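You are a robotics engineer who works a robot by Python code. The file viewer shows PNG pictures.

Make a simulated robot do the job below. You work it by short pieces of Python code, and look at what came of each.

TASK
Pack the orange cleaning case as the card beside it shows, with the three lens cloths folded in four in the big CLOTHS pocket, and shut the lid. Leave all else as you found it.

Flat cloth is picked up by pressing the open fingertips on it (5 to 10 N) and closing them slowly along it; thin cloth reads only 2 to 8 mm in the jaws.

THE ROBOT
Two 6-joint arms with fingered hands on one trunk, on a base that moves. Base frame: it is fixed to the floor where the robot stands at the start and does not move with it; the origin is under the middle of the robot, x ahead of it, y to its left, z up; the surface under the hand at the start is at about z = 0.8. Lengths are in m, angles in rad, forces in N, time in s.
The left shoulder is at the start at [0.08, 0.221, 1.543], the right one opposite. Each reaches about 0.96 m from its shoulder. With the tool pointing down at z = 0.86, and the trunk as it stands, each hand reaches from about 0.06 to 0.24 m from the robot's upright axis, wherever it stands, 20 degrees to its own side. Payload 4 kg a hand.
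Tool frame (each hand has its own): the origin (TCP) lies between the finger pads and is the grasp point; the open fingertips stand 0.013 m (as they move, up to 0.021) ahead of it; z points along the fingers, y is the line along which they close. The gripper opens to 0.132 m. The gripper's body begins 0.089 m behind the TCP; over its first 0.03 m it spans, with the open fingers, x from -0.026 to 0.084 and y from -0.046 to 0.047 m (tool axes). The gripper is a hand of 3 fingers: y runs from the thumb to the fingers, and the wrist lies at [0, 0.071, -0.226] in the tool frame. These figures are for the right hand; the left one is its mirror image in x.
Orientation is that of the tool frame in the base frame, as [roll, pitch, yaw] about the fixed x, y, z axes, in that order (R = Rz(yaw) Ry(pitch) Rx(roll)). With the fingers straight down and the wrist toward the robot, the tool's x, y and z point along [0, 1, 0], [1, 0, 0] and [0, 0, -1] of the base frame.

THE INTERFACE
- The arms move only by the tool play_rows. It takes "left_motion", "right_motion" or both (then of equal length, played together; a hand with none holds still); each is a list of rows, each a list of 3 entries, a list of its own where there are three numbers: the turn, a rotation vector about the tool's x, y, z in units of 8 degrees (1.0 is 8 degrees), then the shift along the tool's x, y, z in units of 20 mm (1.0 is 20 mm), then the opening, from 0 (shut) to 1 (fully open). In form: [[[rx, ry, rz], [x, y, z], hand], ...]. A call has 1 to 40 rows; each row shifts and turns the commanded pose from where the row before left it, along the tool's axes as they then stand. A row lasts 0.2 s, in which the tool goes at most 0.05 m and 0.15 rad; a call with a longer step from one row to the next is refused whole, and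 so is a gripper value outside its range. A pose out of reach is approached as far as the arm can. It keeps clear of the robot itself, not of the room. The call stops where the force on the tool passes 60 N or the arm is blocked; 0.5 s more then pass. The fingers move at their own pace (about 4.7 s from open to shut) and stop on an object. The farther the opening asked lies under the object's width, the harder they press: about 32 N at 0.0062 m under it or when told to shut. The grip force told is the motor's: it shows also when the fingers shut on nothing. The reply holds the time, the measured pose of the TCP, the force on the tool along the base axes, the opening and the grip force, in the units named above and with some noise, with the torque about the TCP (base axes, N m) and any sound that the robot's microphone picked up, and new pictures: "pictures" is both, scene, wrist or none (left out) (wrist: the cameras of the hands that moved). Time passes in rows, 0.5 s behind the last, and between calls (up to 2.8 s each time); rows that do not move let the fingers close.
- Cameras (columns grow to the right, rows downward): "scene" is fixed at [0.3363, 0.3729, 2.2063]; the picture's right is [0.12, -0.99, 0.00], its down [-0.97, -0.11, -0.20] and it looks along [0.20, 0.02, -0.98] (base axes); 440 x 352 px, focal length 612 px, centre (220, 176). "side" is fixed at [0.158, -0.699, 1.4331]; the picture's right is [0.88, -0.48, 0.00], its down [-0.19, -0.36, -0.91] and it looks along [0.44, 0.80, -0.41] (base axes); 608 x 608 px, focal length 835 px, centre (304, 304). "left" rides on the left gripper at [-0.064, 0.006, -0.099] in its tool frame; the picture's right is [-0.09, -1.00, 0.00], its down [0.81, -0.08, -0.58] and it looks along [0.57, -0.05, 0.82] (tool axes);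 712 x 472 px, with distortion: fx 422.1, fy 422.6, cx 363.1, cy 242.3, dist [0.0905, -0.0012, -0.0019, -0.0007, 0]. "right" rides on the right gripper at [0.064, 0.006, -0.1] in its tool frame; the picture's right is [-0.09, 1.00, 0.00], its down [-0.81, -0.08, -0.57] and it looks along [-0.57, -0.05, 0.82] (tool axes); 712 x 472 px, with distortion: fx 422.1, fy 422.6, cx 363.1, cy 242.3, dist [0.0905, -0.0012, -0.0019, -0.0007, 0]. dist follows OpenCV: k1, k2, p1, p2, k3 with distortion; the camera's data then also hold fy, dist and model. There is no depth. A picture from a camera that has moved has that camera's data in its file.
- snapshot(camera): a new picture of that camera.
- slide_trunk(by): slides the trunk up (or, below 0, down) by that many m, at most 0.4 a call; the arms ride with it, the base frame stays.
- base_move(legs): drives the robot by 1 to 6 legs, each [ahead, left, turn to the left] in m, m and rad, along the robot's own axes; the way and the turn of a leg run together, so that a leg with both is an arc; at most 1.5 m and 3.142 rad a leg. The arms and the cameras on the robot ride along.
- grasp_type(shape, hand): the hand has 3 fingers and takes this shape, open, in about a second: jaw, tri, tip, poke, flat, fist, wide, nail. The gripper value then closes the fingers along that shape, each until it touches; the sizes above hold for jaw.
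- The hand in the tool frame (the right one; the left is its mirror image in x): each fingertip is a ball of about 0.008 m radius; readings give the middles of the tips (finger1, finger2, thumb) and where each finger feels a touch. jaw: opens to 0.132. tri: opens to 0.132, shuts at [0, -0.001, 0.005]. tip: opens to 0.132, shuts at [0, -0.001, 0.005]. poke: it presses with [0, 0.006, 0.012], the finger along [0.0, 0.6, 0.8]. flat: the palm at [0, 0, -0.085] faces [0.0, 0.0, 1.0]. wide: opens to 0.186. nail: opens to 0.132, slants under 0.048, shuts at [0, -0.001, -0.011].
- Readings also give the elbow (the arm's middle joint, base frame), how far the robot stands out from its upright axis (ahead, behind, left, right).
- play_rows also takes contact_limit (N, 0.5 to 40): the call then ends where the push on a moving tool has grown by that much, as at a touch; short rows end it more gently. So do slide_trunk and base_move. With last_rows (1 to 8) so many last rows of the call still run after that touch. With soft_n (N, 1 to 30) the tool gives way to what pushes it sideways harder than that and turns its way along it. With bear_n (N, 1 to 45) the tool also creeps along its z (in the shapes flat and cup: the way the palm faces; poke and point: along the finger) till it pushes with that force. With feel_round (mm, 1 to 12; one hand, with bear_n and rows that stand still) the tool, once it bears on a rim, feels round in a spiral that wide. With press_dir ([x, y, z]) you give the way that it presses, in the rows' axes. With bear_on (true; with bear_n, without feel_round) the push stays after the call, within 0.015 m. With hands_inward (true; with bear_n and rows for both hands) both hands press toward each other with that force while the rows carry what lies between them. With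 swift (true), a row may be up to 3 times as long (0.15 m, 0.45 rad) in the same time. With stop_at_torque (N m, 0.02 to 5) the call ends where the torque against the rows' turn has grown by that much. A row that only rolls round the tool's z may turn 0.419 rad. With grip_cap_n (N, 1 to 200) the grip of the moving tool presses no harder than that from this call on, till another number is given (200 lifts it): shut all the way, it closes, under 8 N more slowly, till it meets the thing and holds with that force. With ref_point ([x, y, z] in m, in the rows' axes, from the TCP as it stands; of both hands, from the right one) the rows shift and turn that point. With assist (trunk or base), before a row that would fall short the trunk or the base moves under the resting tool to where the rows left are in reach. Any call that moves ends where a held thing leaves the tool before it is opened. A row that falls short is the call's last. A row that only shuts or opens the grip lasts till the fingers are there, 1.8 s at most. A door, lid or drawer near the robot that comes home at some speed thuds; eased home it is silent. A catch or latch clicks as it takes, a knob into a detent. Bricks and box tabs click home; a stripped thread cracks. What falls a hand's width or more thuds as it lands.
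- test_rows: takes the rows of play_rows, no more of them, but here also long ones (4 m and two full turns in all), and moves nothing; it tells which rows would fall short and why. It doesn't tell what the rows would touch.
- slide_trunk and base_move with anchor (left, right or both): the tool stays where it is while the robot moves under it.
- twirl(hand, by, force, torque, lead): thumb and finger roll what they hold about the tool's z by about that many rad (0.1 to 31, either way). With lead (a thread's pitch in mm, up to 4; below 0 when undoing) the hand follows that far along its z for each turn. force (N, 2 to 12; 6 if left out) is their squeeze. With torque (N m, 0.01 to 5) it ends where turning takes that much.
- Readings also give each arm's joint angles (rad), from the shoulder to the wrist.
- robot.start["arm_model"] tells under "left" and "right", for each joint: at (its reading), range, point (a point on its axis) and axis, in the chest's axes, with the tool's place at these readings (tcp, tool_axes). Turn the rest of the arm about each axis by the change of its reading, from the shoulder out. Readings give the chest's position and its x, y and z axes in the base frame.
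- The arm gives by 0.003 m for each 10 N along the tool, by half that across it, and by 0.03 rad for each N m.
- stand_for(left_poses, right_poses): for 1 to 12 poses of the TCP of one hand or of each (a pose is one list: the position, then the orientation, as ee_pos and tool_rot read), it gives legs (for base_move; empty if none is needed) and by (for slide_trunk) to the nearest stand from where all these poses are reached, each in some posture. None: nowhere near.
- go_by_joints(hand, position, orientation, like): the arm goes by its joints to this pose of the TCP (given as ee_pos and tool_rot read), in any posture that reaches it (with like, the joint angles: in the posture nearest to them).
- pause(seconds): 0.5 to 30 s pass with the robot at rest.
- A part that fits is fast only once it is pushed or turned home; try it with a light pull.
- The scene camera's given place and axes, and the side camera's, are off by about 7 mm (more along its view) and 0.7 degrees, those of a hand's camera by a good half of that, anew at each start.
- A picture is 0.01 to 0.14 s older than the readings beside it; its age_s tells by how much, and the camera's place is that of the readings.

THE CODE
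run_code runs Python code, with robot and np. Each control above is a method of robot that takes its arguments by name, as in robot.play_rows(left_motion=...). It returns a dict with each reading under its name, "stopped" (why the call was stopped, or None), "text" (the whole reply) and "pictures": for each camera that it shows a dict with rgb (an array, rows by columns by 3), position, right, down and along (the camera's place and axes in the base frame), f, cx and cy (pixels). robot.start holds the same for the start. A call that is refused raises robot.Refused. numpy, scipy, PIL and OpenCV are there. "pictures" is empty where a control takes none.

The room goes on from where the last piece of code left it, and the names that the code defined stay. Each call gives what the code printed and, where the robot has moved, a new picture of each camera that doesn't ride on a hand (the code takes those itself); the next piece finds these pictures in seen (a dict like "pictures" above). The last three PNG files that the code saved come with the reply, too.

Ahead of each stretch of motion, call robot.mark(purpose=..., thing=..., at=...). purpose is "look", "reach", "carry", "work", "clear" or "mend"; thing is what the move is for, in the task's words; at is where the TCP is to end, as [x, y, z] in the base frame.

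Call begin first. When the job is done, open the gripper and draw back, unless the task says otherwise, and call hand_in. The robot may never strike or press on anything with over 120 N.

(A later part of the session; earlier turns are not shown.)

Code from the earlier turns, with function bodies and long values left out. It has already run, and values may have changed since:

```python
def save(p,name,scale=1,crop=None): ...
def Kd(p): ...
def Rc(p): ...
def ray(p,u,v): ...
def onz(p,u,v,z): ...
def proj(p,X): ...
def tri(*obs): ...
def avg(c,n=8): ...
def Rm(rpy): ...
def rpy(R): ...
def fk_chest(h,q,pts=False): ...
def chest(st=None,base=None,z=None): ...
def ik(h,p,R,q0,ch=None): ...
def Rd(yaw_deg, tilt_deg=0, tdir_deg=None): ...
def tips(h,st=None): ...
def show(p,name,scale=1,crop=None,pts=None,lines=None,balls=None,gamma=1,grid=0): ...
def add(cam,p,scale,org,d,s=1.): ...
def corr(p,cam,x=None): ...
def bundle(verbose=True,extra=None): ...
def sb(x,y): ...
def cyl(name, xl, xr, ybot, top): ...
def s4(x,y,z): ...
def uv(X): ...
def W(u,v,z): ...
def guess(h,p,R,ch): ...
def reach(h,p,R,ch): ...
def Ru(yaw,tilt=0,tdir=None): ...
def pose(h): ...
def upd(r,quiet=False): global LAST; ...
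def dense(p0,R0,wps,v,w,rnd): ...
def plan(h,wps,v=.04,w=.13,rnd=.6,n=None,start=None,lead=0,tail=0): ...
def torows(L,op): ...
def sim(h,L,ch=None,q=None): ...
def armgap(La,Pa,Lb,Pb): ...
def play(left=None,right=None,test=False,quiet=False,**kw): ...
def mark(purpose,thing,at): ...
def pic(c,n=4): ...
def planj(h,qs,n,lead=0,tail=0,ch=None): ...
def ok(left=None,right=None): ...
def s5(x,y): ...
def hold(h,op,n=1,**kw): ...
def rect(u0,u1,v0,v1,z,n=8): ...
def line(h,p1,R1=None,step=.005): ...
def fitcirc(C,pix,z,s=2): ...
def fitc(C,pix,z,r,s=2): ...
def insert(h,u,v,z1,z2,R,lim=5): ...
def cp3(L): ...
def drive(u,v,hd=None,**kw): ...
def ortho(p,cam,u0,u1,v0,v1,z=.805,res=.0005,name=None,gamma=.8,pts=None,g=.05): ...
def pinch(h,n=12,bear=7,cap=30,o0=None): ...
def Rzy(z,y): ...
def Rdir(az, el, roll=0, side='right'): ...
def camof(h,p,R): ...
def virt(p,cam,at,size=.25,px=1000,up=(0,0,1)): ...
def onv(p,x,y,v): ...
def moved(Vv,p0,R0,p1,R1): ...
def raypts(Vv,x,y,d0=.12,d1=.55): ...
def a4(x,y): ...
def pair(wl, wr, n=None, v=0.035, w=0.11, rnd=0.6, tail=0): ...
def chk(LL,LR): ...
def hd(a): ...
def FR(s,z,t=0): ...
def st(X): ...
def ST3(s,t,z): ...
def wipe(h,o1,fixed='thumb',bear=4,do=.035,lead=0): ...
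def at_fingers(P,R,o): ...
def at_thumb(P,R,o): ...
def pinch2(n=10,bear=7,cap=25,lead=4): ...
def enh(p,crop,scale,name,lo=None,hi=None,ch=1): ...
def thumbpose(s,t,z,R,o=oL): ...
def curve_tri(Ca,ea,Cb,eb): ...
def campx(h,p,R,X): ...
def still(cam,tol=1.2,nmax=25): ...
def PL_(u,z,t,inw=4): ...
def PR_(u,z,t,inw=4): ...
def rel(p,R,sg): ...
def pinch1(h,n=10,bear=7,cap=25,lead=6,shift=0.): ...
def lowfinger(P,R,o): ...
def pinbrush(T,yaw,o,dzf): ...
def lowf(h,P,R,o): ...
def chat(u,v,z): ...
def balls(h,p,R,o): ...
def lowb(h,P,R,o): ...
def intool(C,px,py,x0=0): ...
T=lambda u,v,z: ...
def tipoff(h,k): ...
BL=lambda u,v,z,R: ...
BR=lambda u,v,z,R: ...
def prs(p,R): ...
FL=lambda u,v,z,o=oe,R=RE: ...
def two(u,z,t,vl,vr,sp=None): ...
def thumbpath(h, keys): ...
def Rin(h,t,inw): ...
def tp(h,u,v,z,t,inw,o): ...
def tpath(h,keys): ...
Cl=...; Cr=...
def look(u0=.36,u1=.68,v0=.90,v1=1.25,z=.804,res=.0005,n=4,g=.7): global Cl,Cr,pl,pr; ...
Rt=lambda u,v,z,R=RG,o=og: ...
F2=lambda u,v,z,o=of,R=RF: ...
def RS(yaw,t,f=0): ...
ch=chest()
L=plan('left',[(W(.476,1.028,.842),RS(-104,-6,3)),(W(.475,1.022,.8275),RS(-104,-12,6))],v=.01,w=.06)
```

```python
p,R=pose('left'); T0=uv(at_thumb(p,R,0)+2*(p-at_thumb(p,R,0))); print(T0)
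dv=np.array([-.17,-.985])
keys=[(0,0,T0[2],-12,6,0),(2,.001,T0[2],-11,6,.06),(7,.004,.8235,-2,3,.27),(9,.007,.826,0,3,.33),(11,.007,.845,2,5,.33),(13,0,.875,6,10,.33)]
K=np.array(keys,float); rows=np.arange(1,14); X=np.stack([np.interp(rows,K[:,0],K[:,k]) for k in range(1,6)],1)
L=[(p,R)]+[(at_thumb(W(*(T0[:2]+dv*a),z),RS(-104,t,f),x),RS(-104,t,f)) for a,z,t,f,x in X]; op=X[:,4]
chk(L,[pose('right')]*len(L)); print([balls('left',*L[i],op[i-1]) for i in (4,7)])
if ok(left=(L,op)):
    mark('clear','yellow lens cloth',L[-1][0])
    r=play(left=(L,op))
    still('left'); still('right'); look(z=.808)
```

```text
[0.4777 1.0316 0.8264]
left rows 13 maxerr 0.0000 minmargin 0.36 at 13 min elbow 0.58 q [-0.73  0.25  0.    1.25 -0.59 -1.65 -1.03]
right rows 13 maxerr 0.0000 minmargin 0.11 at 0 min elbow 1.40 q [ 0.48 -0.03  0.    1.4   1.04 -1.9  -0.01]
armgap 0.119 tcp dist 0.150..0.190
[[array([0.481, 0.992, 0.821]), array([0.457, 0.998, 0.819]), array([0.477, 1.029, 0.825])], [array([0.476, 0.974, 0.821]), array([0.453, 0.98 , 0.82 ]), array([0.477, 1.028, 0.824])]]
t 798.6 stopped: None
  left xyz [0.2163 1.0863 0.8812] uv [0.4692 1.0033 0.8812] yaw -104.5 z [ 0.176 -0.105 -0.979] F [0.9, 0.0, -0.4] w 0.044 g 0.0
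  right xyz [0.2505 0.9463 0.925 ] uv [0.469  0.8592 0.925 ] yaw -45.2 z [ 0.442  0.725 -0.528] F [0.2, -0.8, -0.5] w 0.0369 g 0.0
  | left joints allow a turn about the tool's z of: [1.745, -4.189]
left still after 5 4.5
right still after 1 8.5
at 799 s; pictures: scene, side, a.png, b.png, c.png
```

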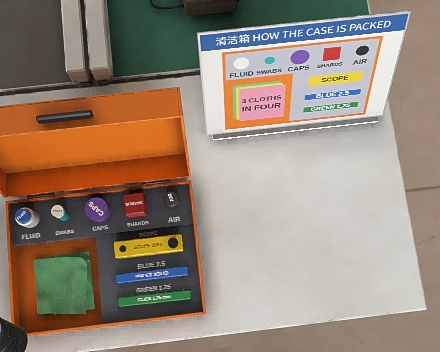

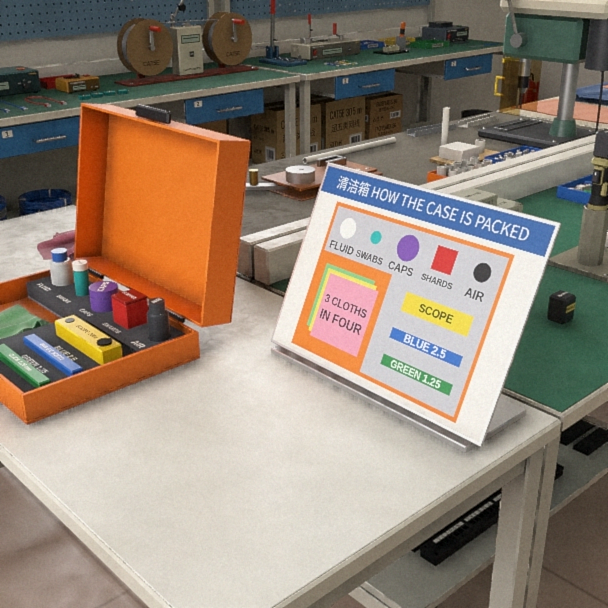

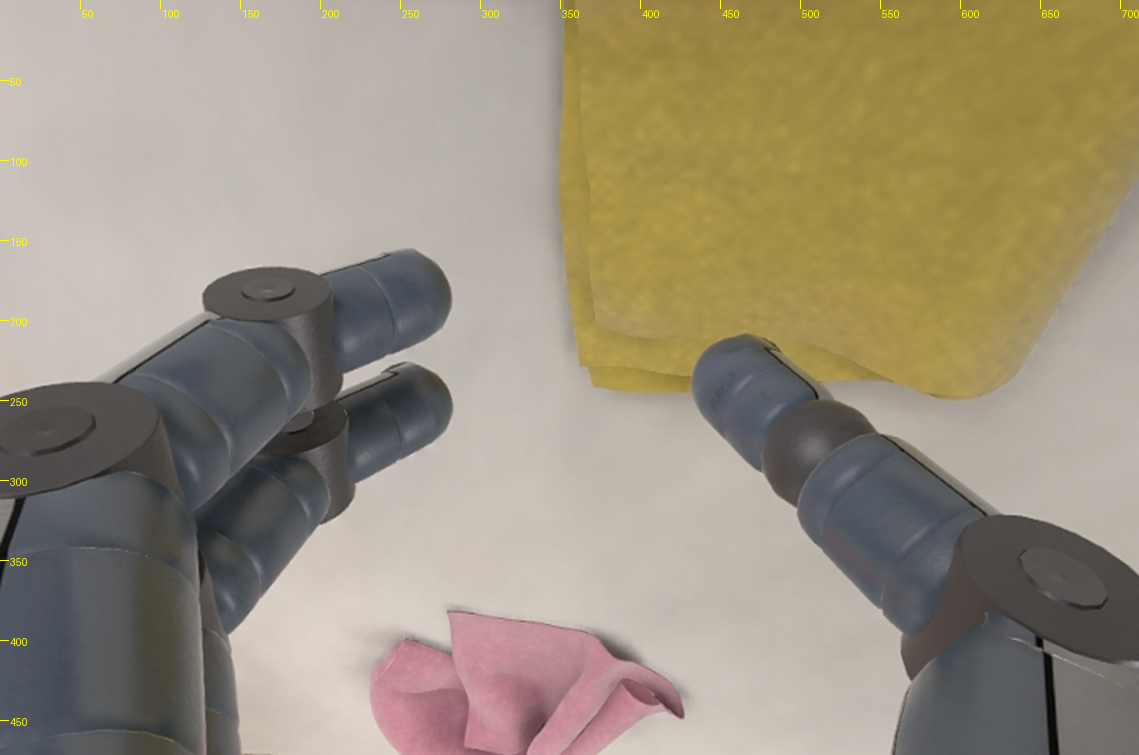

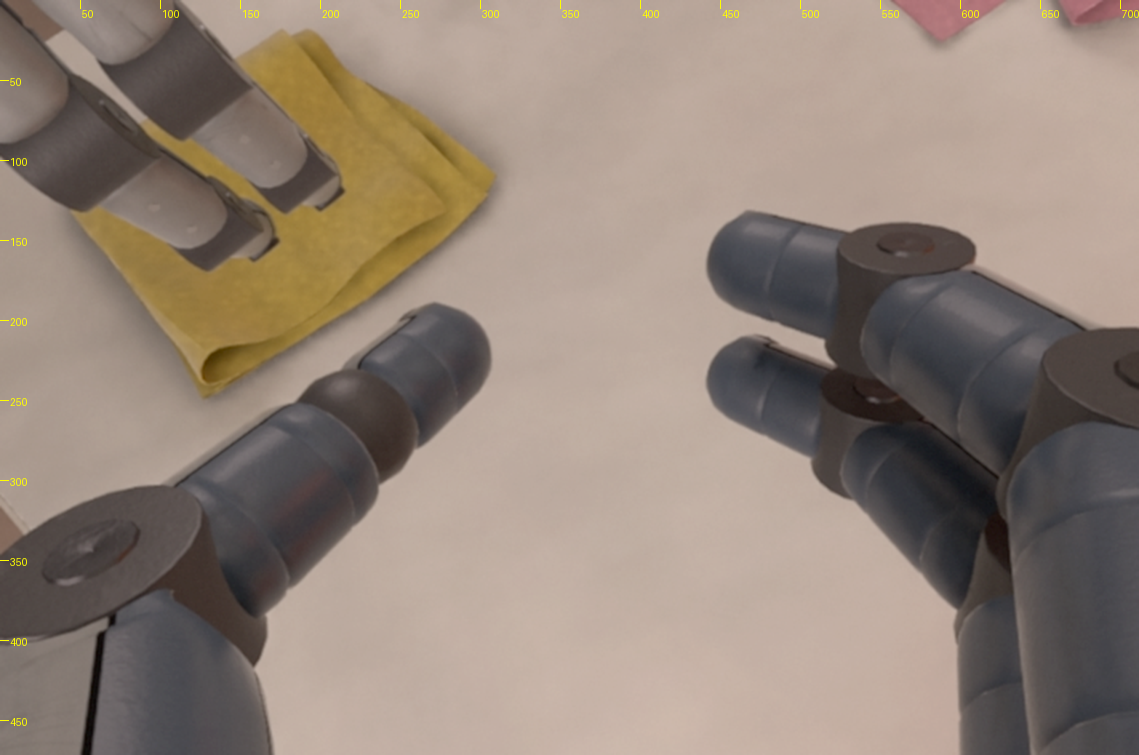

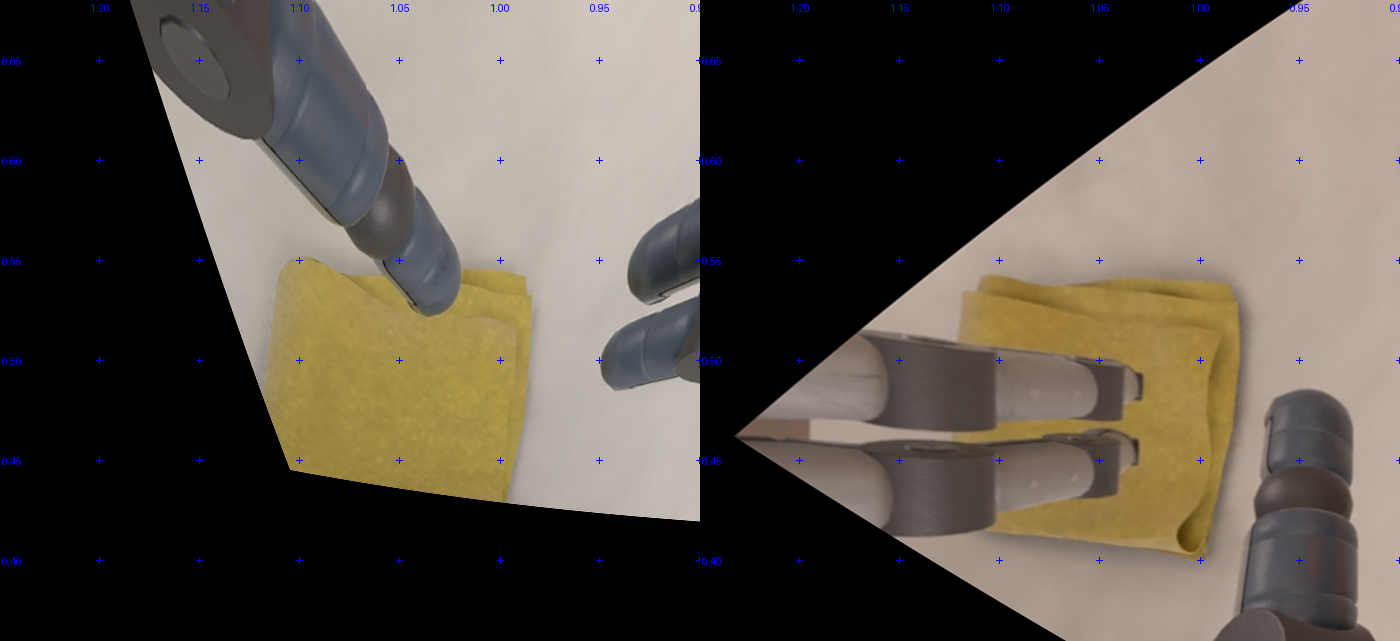

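```python
print(chest()[0])
print('fold edge',[uv(onz(Cl,*a,.811)).round(3) for a in [(710,115),(670,170),(635,228)]],uv(onz(Cr,165,25,.811)).round(3))
lay=[(.548,.935,22),(.565,.91,25),(.61,.875,25),(.633,.845,8),(.633,.834,0)]
for ub,vb in [(0,.946),(.04,.92),(.04,.90),(.04,.88)]:
    for cz in (1.525,1.49):
        ch=chat(ub,vb,cz); print(ub,vb,cz,[float(round(reach('right',W(.482,v,z),Ru(-90,t,-90),ch)[1],2)) for v,z,t in lay])
ch=chest(); print([float(round(reach('right',W(.476,v,z),Ru(-96,t,-96),ch)[1],2)) for v,z,t in [(1.085,.86,0),(1.085,.815,0),(1.05,.9,10),(1.0,.955,18)]])
print([float(round(reach('left',W(*p),R,ch)[1],2)) for p,R in [((.52,1.25,.95),Ru(45,62,-45)),((.5,1.27,.95),Ru(20,50,-40)),((.48,1.26,.94),Ru(45,65,-45)),((.52,1.27,.95),Ru(-30,30,-30))]])
```

```text
[-0.2583  1.0243  1.5259]
fold edge [array([0.482, 1.117, 0.811]), array([0.505, 1.113, 0.811]), array([0.535, 1.109, 0.811])] [0.524 1.116 0.811]
0 0.946 1.525 [0.19, 0.29, 0.41, 0.38, 0.35]
0 0.946 1.49 [0.09, 0.19, 0.31, 0.29, 0.26]
0.04 0.92 1.525 [0.17, 0.27, 0.4, 0.38, 0.34]
0.04 0.92 1.49 [0.07, 0.18, 0.3, 0.29, 0.25]
0.04 0.9 1.525 [0.18, 0.29, 0.41, 0.4, 0.37]
0.04 0.9 1.49 [0.09, 0.19, 0.32, 0.31, 0.28]
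0.04 0.88 1.525 [0.2, 0.3, 0.43, 0.43, 0.4]
0.04 0.88 1.49 [0.1, 0.2, 0.33, 0.34, 0.31]
[0.86, 0.83, 0.67, 0.43]
[0.14, 0.11, 0.09, 0.11]
at 799 s; pictures: none, as the robot has not moved
```

```python
RP=Ru(-96,0,0)
LL,LR=pair([(W(.475,1.10,.925),Ru(-75,15,-45)),(W(.49,1.22,.945),Ru(-25,35,-40)),(W(.50,1.27,.945),Ru(15,48,-40)),(W(.50,1.275,.945),Ru(25,52,-40))],
           [(W(.469,.885,.925),Ru(-52,50,45)),(W(.472,.99,.905),Ru(-72,25,50)),(W(.474,1.075,.865),Ru(-92,5,50)),(W(.474,1.0815,.835),RP)],v=.035,w=.12); chk(LL,LR)
if ok(left=(LL,.3),right=(LR,.28)):
    mark('reach','yellow lens cloth',W(.474,1.0815,.815))
    r=play(left=(LL,.3),right=(LR,.28)); print([uv(t) for t in tips('right')])
    look(z=.81)
```

```text
left rows 23 maxerr 0.0000 minmargin 0.09 at 9 min elbow 1.25 q [ 0.4   0.01  0.    1.54  0.76 -1.89 -0.15]
right rows 23 maxerr 0.0000 minmargin 0.11 at 0 min elbow 1.19 q [-0.42  0.19  0.    1.19  0.68 -1.09  1.86]
armgap 0.149 tcp dist 0.151..0.232
t 804.5 stopped: None
  left xyz [0.1821 1.3572 0.9454] uv [0.5006 1.2746 0.9454] yaw 33.6 z [ 0.703 -0.351 -0.619] F [-0.1, 0.1, -1.0] w 0.0395 g 0.1
  right xyz [0.2027 1.164  0.8347] uv [0.4745 1.082  0.8347] yaw -96.0 z [ 0.003  0.002 -1.   ] F [0.4, -1.0, 0.0] w 0.0369 g 0.0
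  | left joints allow a turn about the tool's z of: [2.793, -2.967]
  | right joints allow a turn about the tool's z of: [0.698, -5.236]
[array([0.4835, 1.0551, 0.8302]), array([0.4599, 1.0575, 0.8294]), array([0.4771, 1.11  , 0.8307])]
at 804 s; pictures: scene, side, a.png, b.png, c.png
```

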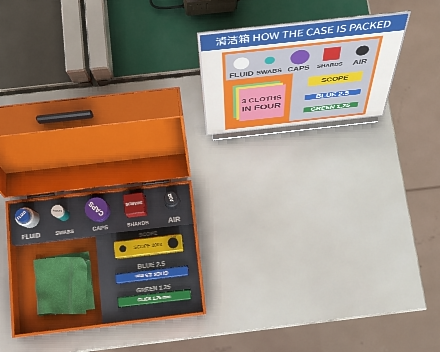

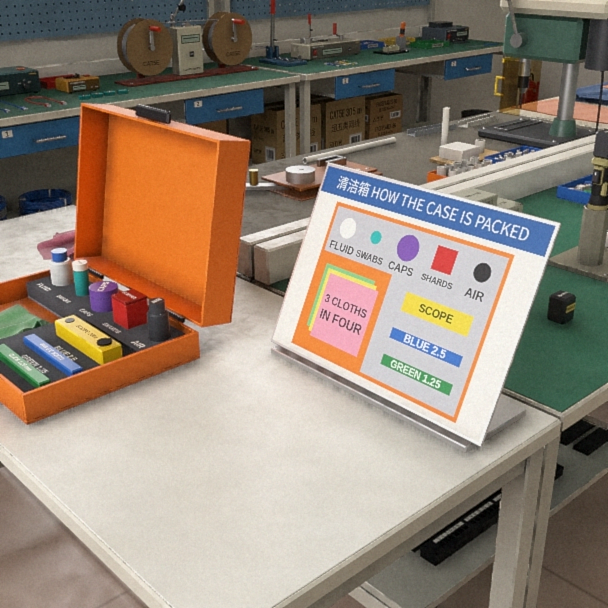

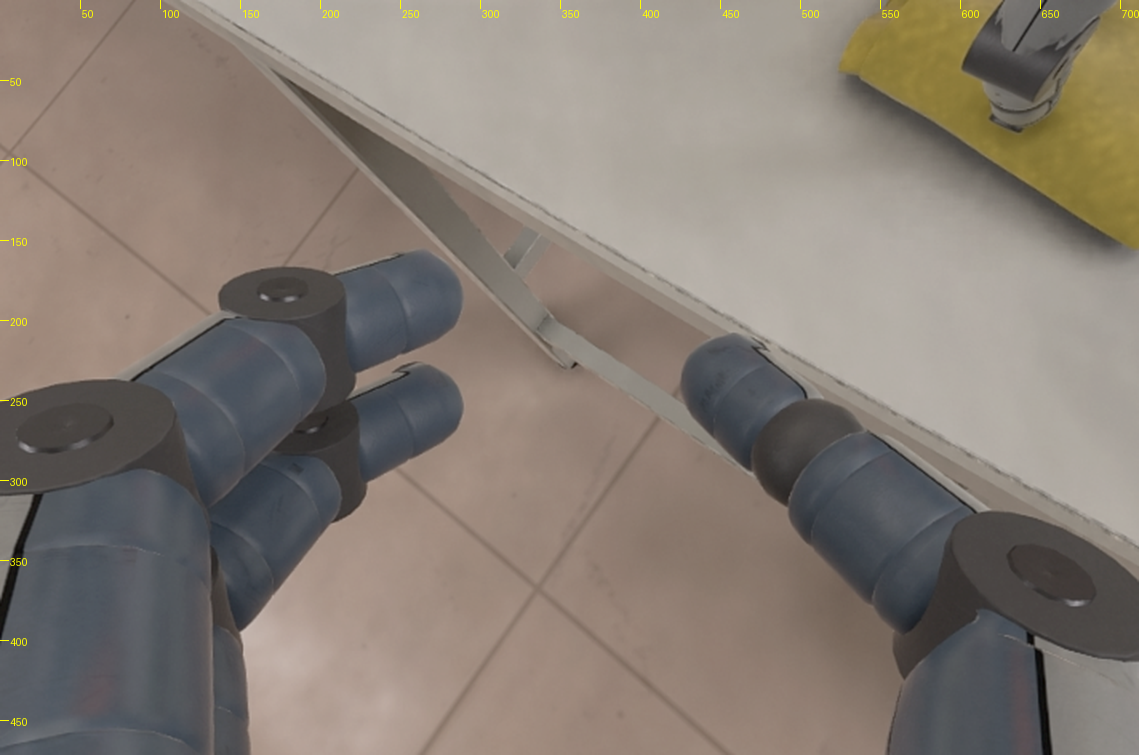

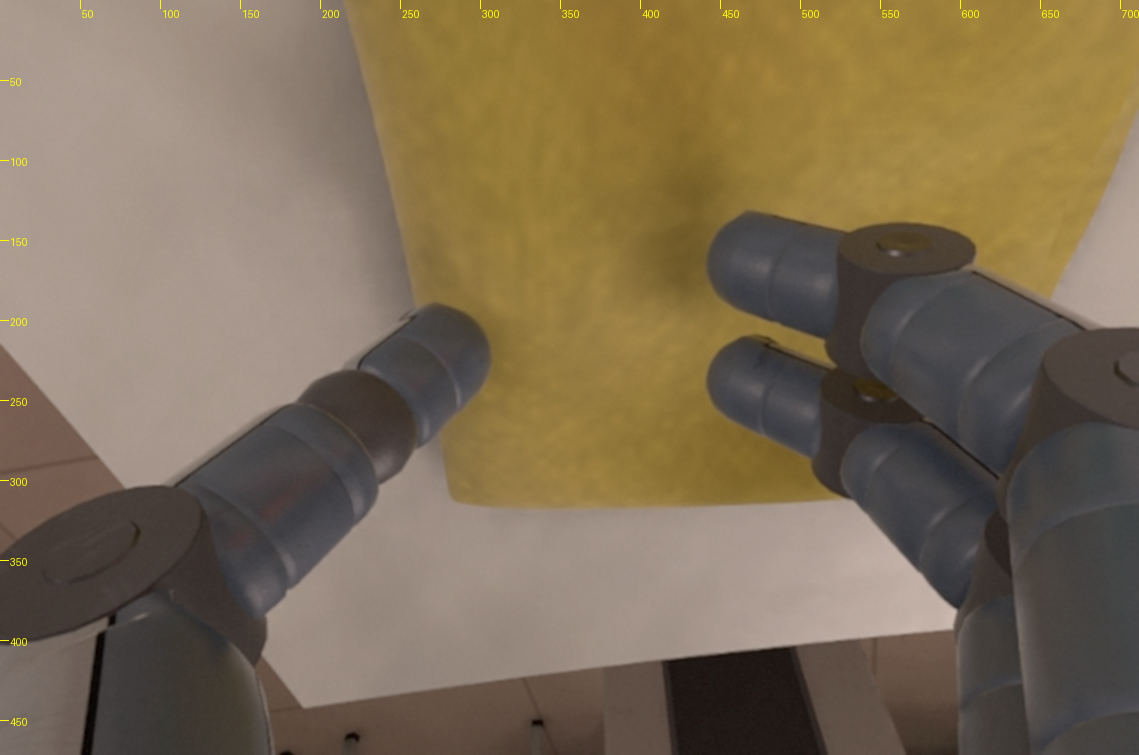

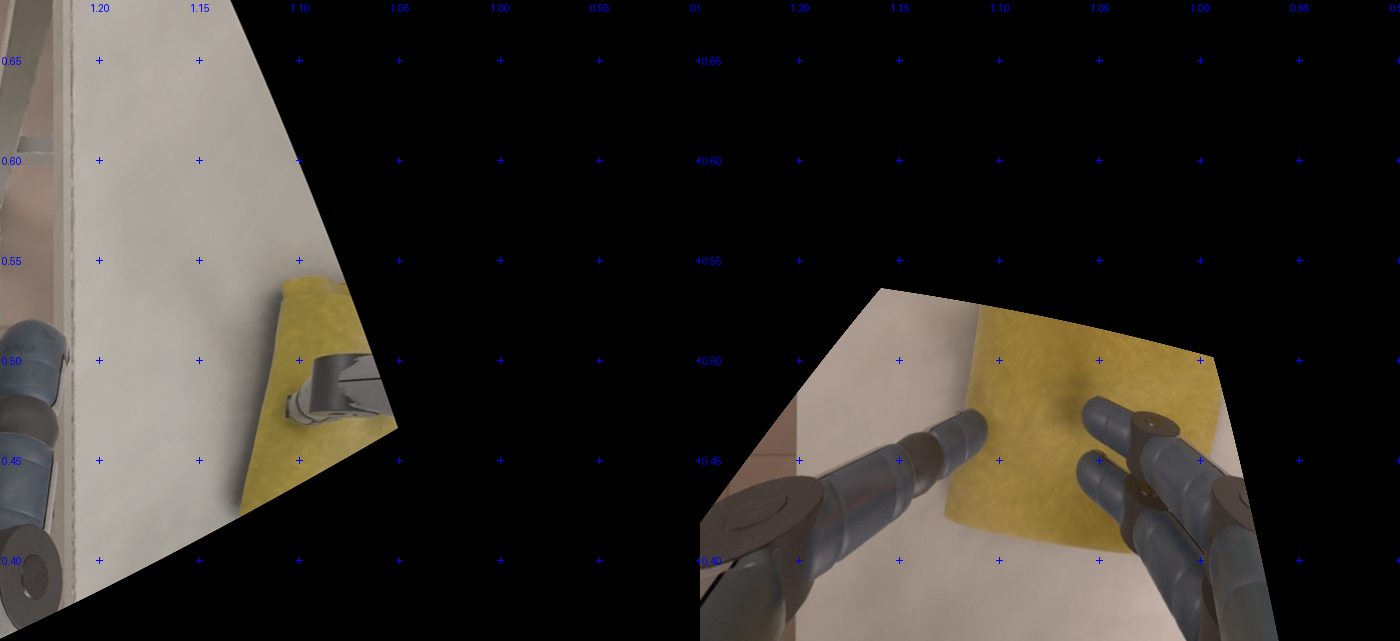

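```python
L=plan('right',[(W(.474,1.0805,.8175),RP)],v=.008,rnd=.3)
play(right=L,quiet=True)
r=pinch1('right')
L=plan('right',[(W(.474,1.075,.86),Ru(-95,3,-95),.018),(W(.48,1.02,.925),Ru(-93,12,-93)),(W(.50,.93,.96),Ru(-90,18,-90))],v=.025,w=.08)
if ok(right=L):
    mark('carry','yellow lens cloth',L[-1][0])
    L=L[:6]
    r=play(right=L); still('right'); look(z=.81)
```

```text
t 811.4 stopped: None
  left xyz [0.1817 1.3569 0.9456] uv [0.5001 1.2744 0.9456] yaw 33.6 z [ 0.703 -0.351 -0.619] F [-0.1, 0.2, -0.9] w 0.0395 g 0.1
  right xyz [0.2031 1.1634 0.8145] uv [0.4747 1.0814 0.8145] yaw -96.1 z [-0.003  0.001 -1.   ] F [0.1, -0.4, 8.6] w 0.0116 g 24.3
  | left_mean force: [-0.08, 0.44, -0.98]
  | right_mean force: [0.21, -0.81, 6.37]
  | right joints allow a turn about the tool's z of: [0.698, -1.571]
t 813.0 stopped: None
  left xyz [0.1821 1.3571 0.9455] uv [0.5006 1.2745 0.9455] yaw 33.6 z [ 0.703 -0.351 -0.619] F [-0.3, 0.3, -1.0] w 0.0395 g 0.0
  right xyz [0.2087 1.1408 0.8759] uv [0.4748 1.0581 0.8759] yaw -94.2 z [ 0.017 -0.098 -0.995] F [0.4, -0.3, -1.0] w 0.0109 g 24.5
  | right joints allow a turn about the tool's z of: [0.873, -1.571]
right still after 0 7.3
at 813 s; pictures: scene, side, a.png, b.png, c.png
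```

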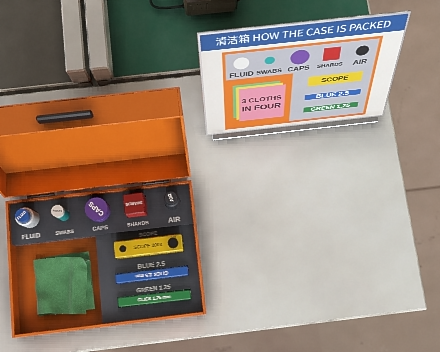

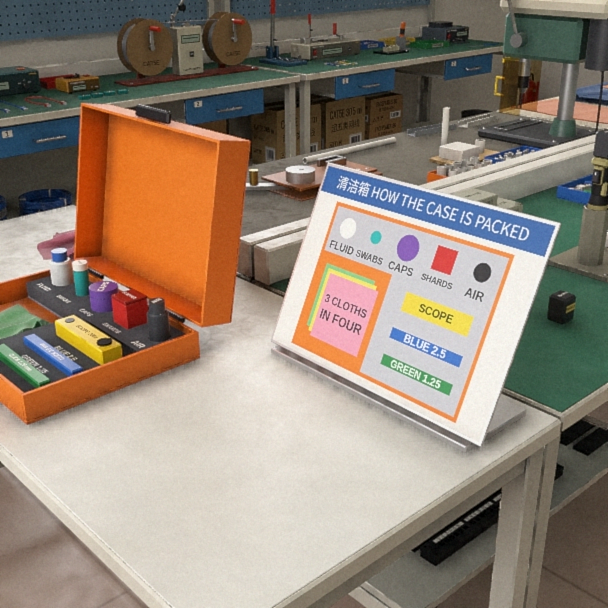

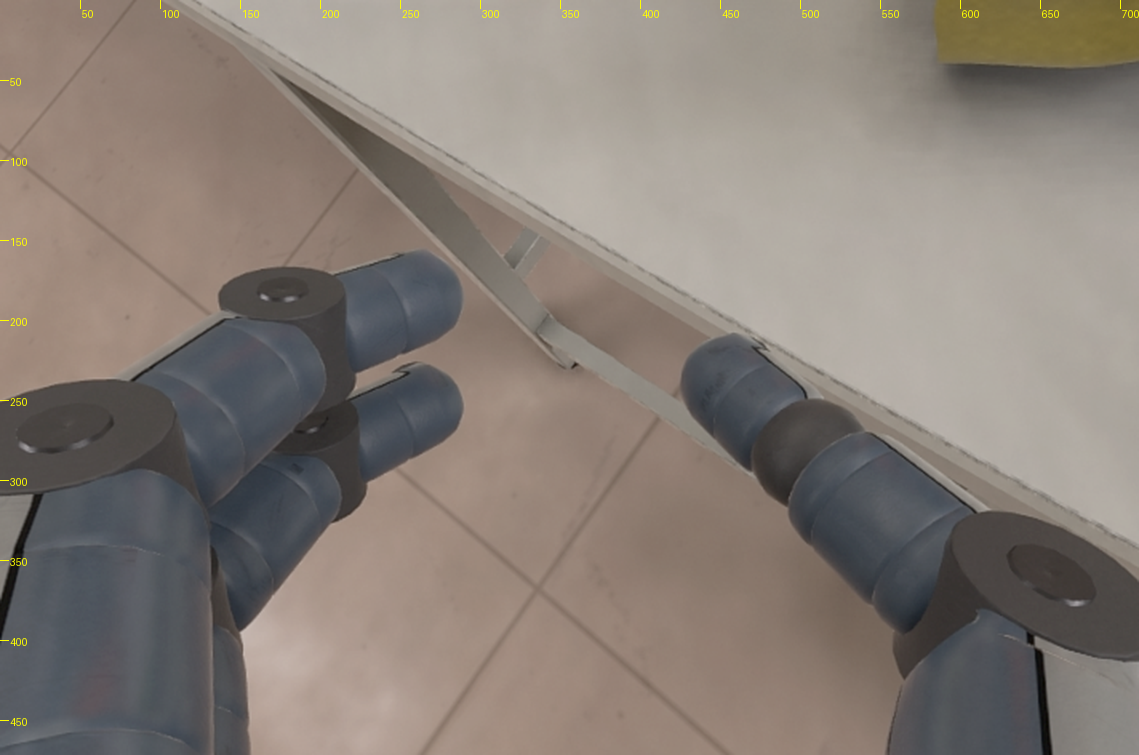

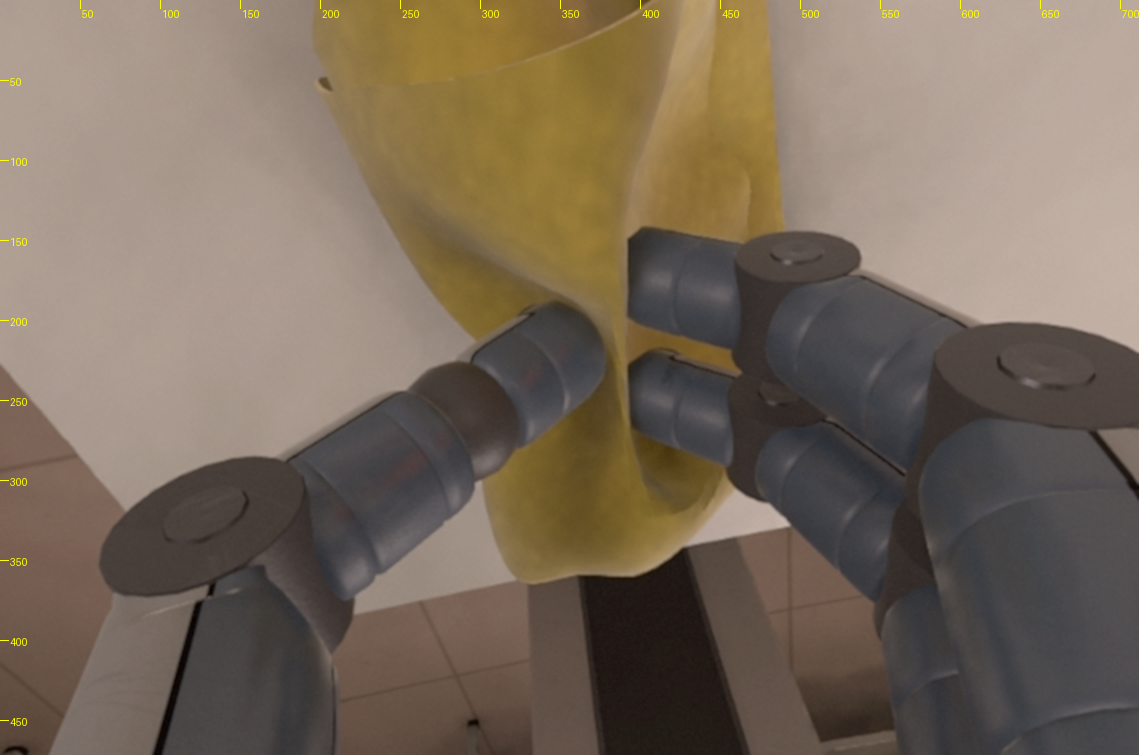

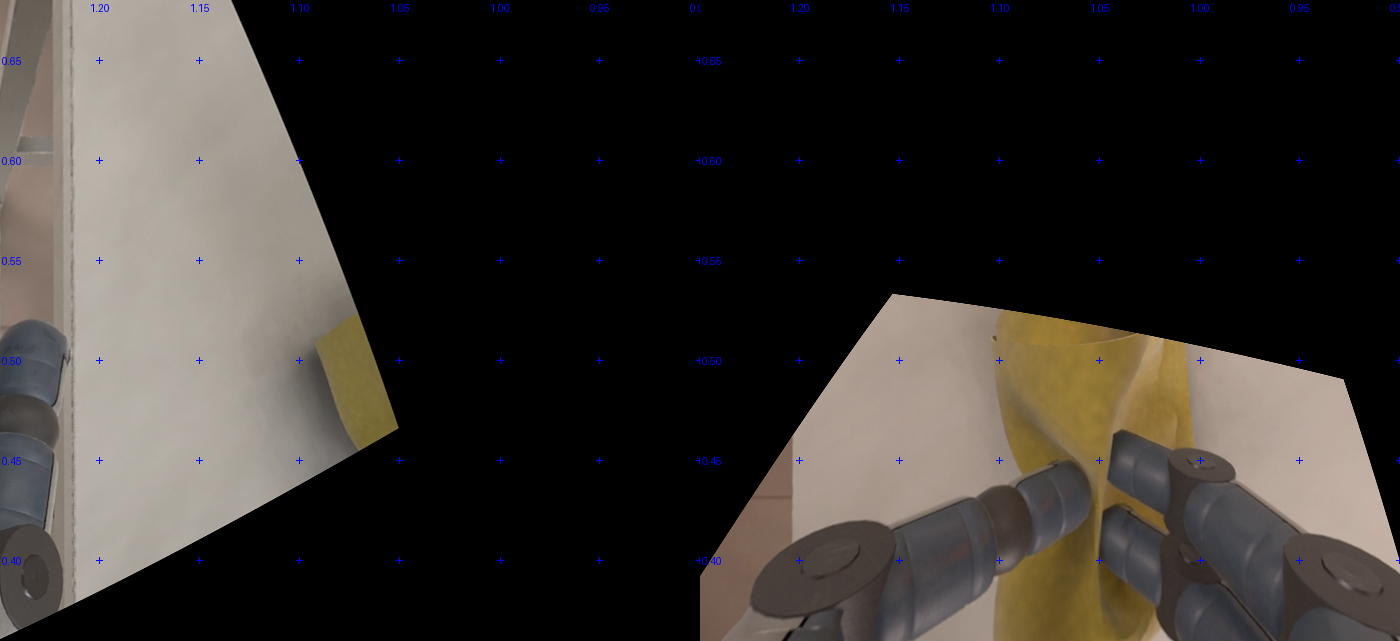

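```python
show(Cr,'a.png',scale=3,crop=(170,0,530,380),gamma=.6,grid=20)
show(Cl,'b.png',scale=6,crop=(540,0,712,120),gamma=.6,grid=20)
print(uv(Cr['position']),uv(Cl['position']))
for z in (.803,.82,.84): print(z,[uv(onz(Cl,*a,z)).round(3) for a in [(588,39),(660,42),(710,38),(585,2)]],[uv(onz(Cr,*a,z)).round(3) for a in [(200,52),(240,140),(290,205),(325,362),(480,10),(490,140)]])
```

```text
[0.5361 1.0592 0.9731] [0.4553 1.2809 1.0575]
0.803 [array([0.51 , 1.087, 0.803]), array([0.475, 1.075, 0.803]), array([0.456, 1.065, 0.803]), array([0.525, 1.066, 0.803])] [array([0.51 , 1.106, 0.803]), array([0.477, 1.104, 0.803]), array([0.444, 1.093, 0.803]), array([0.334, 1.102, 0.803]), array([0.505, 1.005, 0.803]), array([0.455, 1.001, 0.803])]
0.82 [array([0.506, 1.1  , 0.82 ]), array([0.474, 1.089, 0.82 ]), array([0.456, 1.08 , 0.82 ]), array([0.52 , 1.081, 0.82 ])] [array([0.513, 1.101, 0.82 ]), array([0.483, 1.099, 0.82 ]), array([0.453, 1.089, 0.82 ]), array([0.354, 1.097, 0.82 ]), array([0.508, 1.011, 0.82 ]), array([0.463, 1.007, 0.82 ])]
0.84 [array([0.502, 1.115, 0.84 ]), array([0.472, 1.105, 0.84 ]), array([0.456, 1.096, 0.84 ]), array([0.515, 1.098, 0.84 ])] [array([0.516, 1.096, 0.84 ]), array([0.49 , 1.094, 0.84 ]), array([0.464, 1.085, 0.84 ]), array([0.378, 1.092, 0.84 ]), array([0.511, 1.017, 0.84 ]), array([0.472, 1.014, 0.84 ])]
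at 813 s; pictures: a.png, b.png
```

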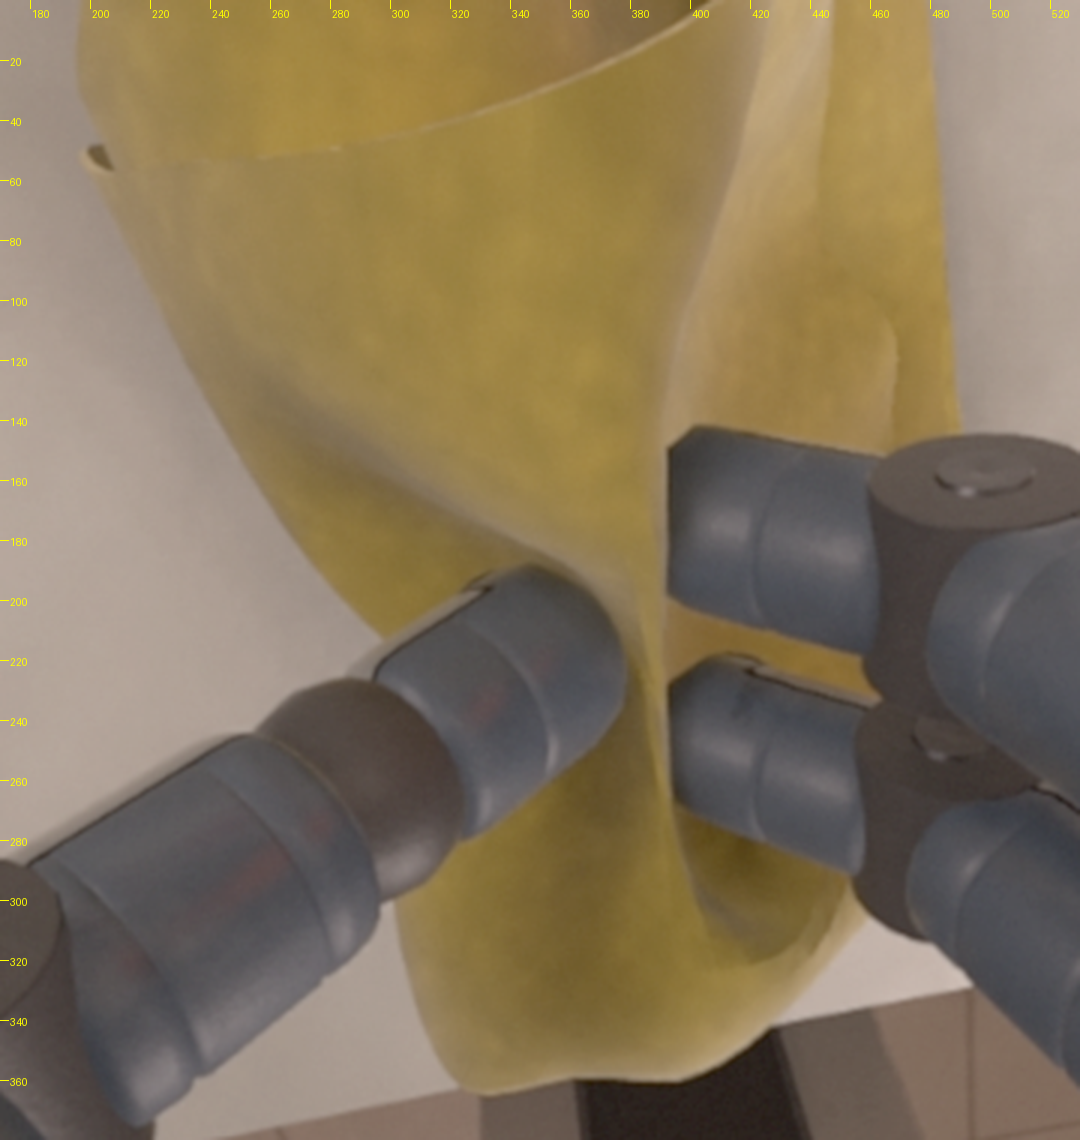

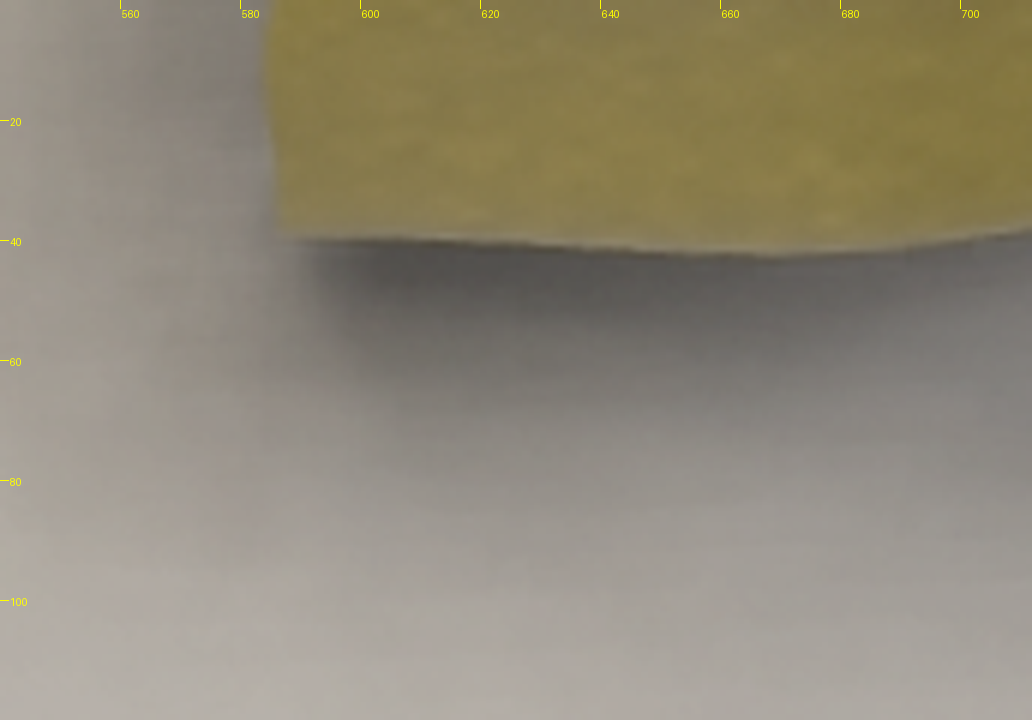

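```python
L=plan('right',[(W(.474,1.080,.855),Ru(-95,2,-95),.012),(W(.4745,1.088,.838),RP,.008),(W(.4747,1.0814,.8185),RP,.008)],w=.08,rnd=.4)
mark('mend','yellow lens cloth',L[-1][0])
assert ok(right=L); play(right=L,quiet=True)
still('right'); pr0=pic('right',3); show(corr(pr0,'right'),'d.png',scale=1.4,gamma=.7,grid=50)
pl0=pic('left',3); show(corr(pl0,'left'),'e.png',scale=3,crop=(450,0,712,200),gamma=.7,grid=50)
```

```text
right still after 1 7.5
at 815 s; pictures: scene, side, d.png, e.png
```

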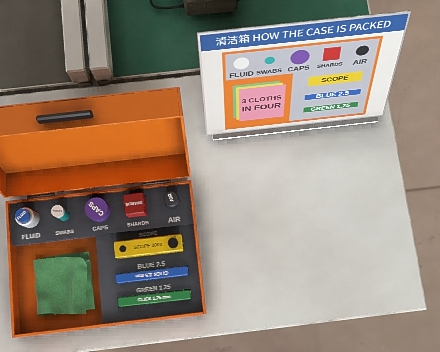

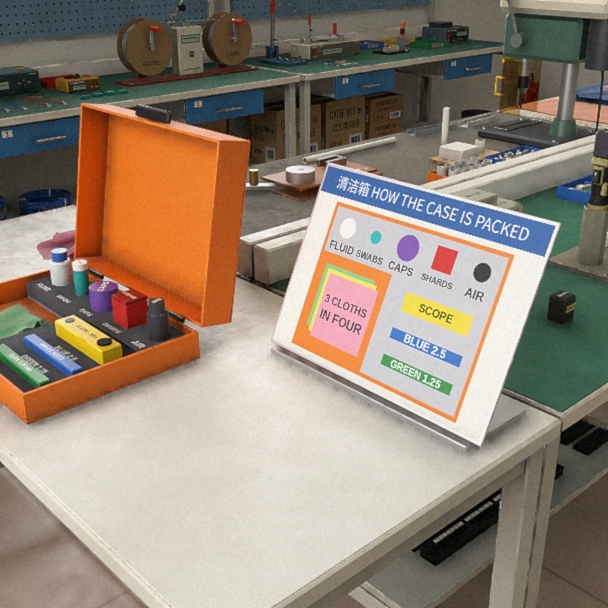

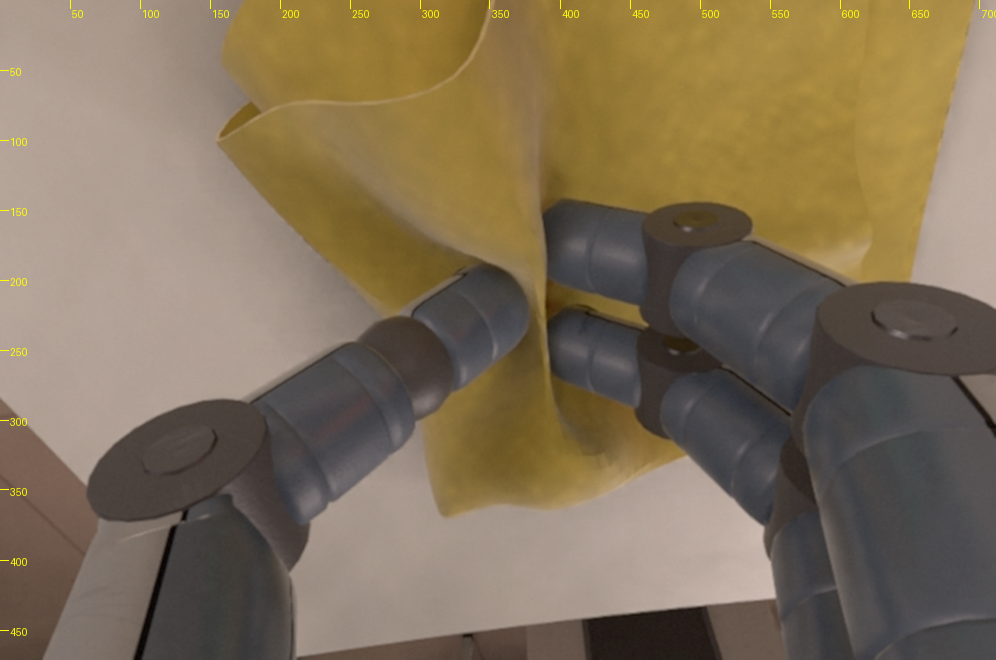

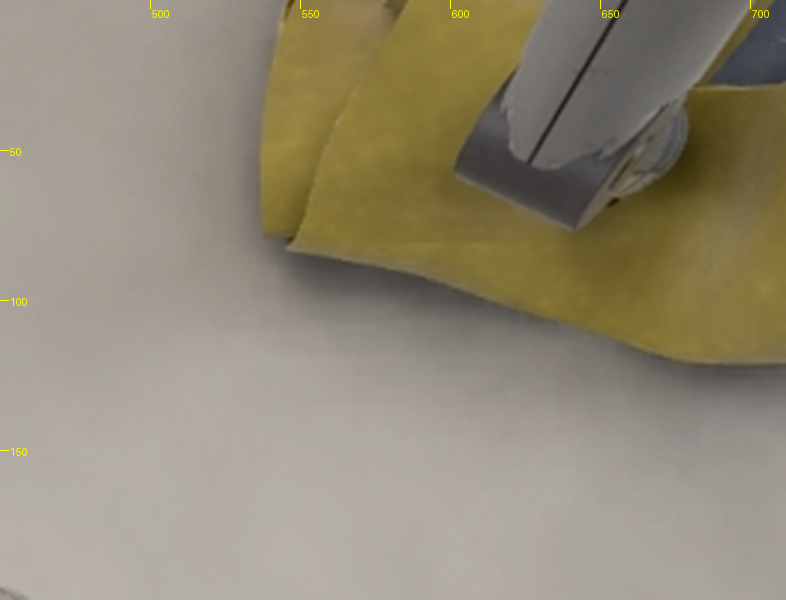

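```python
p,R=pose('right'); op=np.r_[0,0,np.linspace(.07,.30,7),.30]
L=[(p,R)]+[(p-[0,0,.002],R)]*len(op)
r=play(right=(L,op),bear_n=4); print([uv(t) for t in tips('right')])
still('right'); look(z=.808)
```

```text
t 818.4 stopped: None
  left xyz [0.1823 1.3571 0.9454] uv [0.5008 1.2744 0.9454] yaw 33.6 z [ 0.703 -0.351 -0.619] F [-0.4, 0.5, -1.0] w 0.0395 g 0.0
  right xyz [0.2039 1.164  0.8148] uv [0.4757 1.0818 0.8148] yaw -96.0 z [-0.001 -0.006 -1.   ] F [0.3, -0.8, -0.5] w 0.0231 g 6.6
  | left_mean force: [-0.54, 0.35, -1.0]
  | right_mean force: [-0.21, -0.1, 3.26]
  | right joints allow a turn about the tool's z of: [0.698, -1.745]
[array([0.4865, 1.0697, 0.8136]), array([0.4626, 1.0722, 0.8138]), array([0.4767, 1.0913, 0.8161])]
right still after 5 6.7
at 819 s; pictures: scene, side, a.png, b.png, c.png
```

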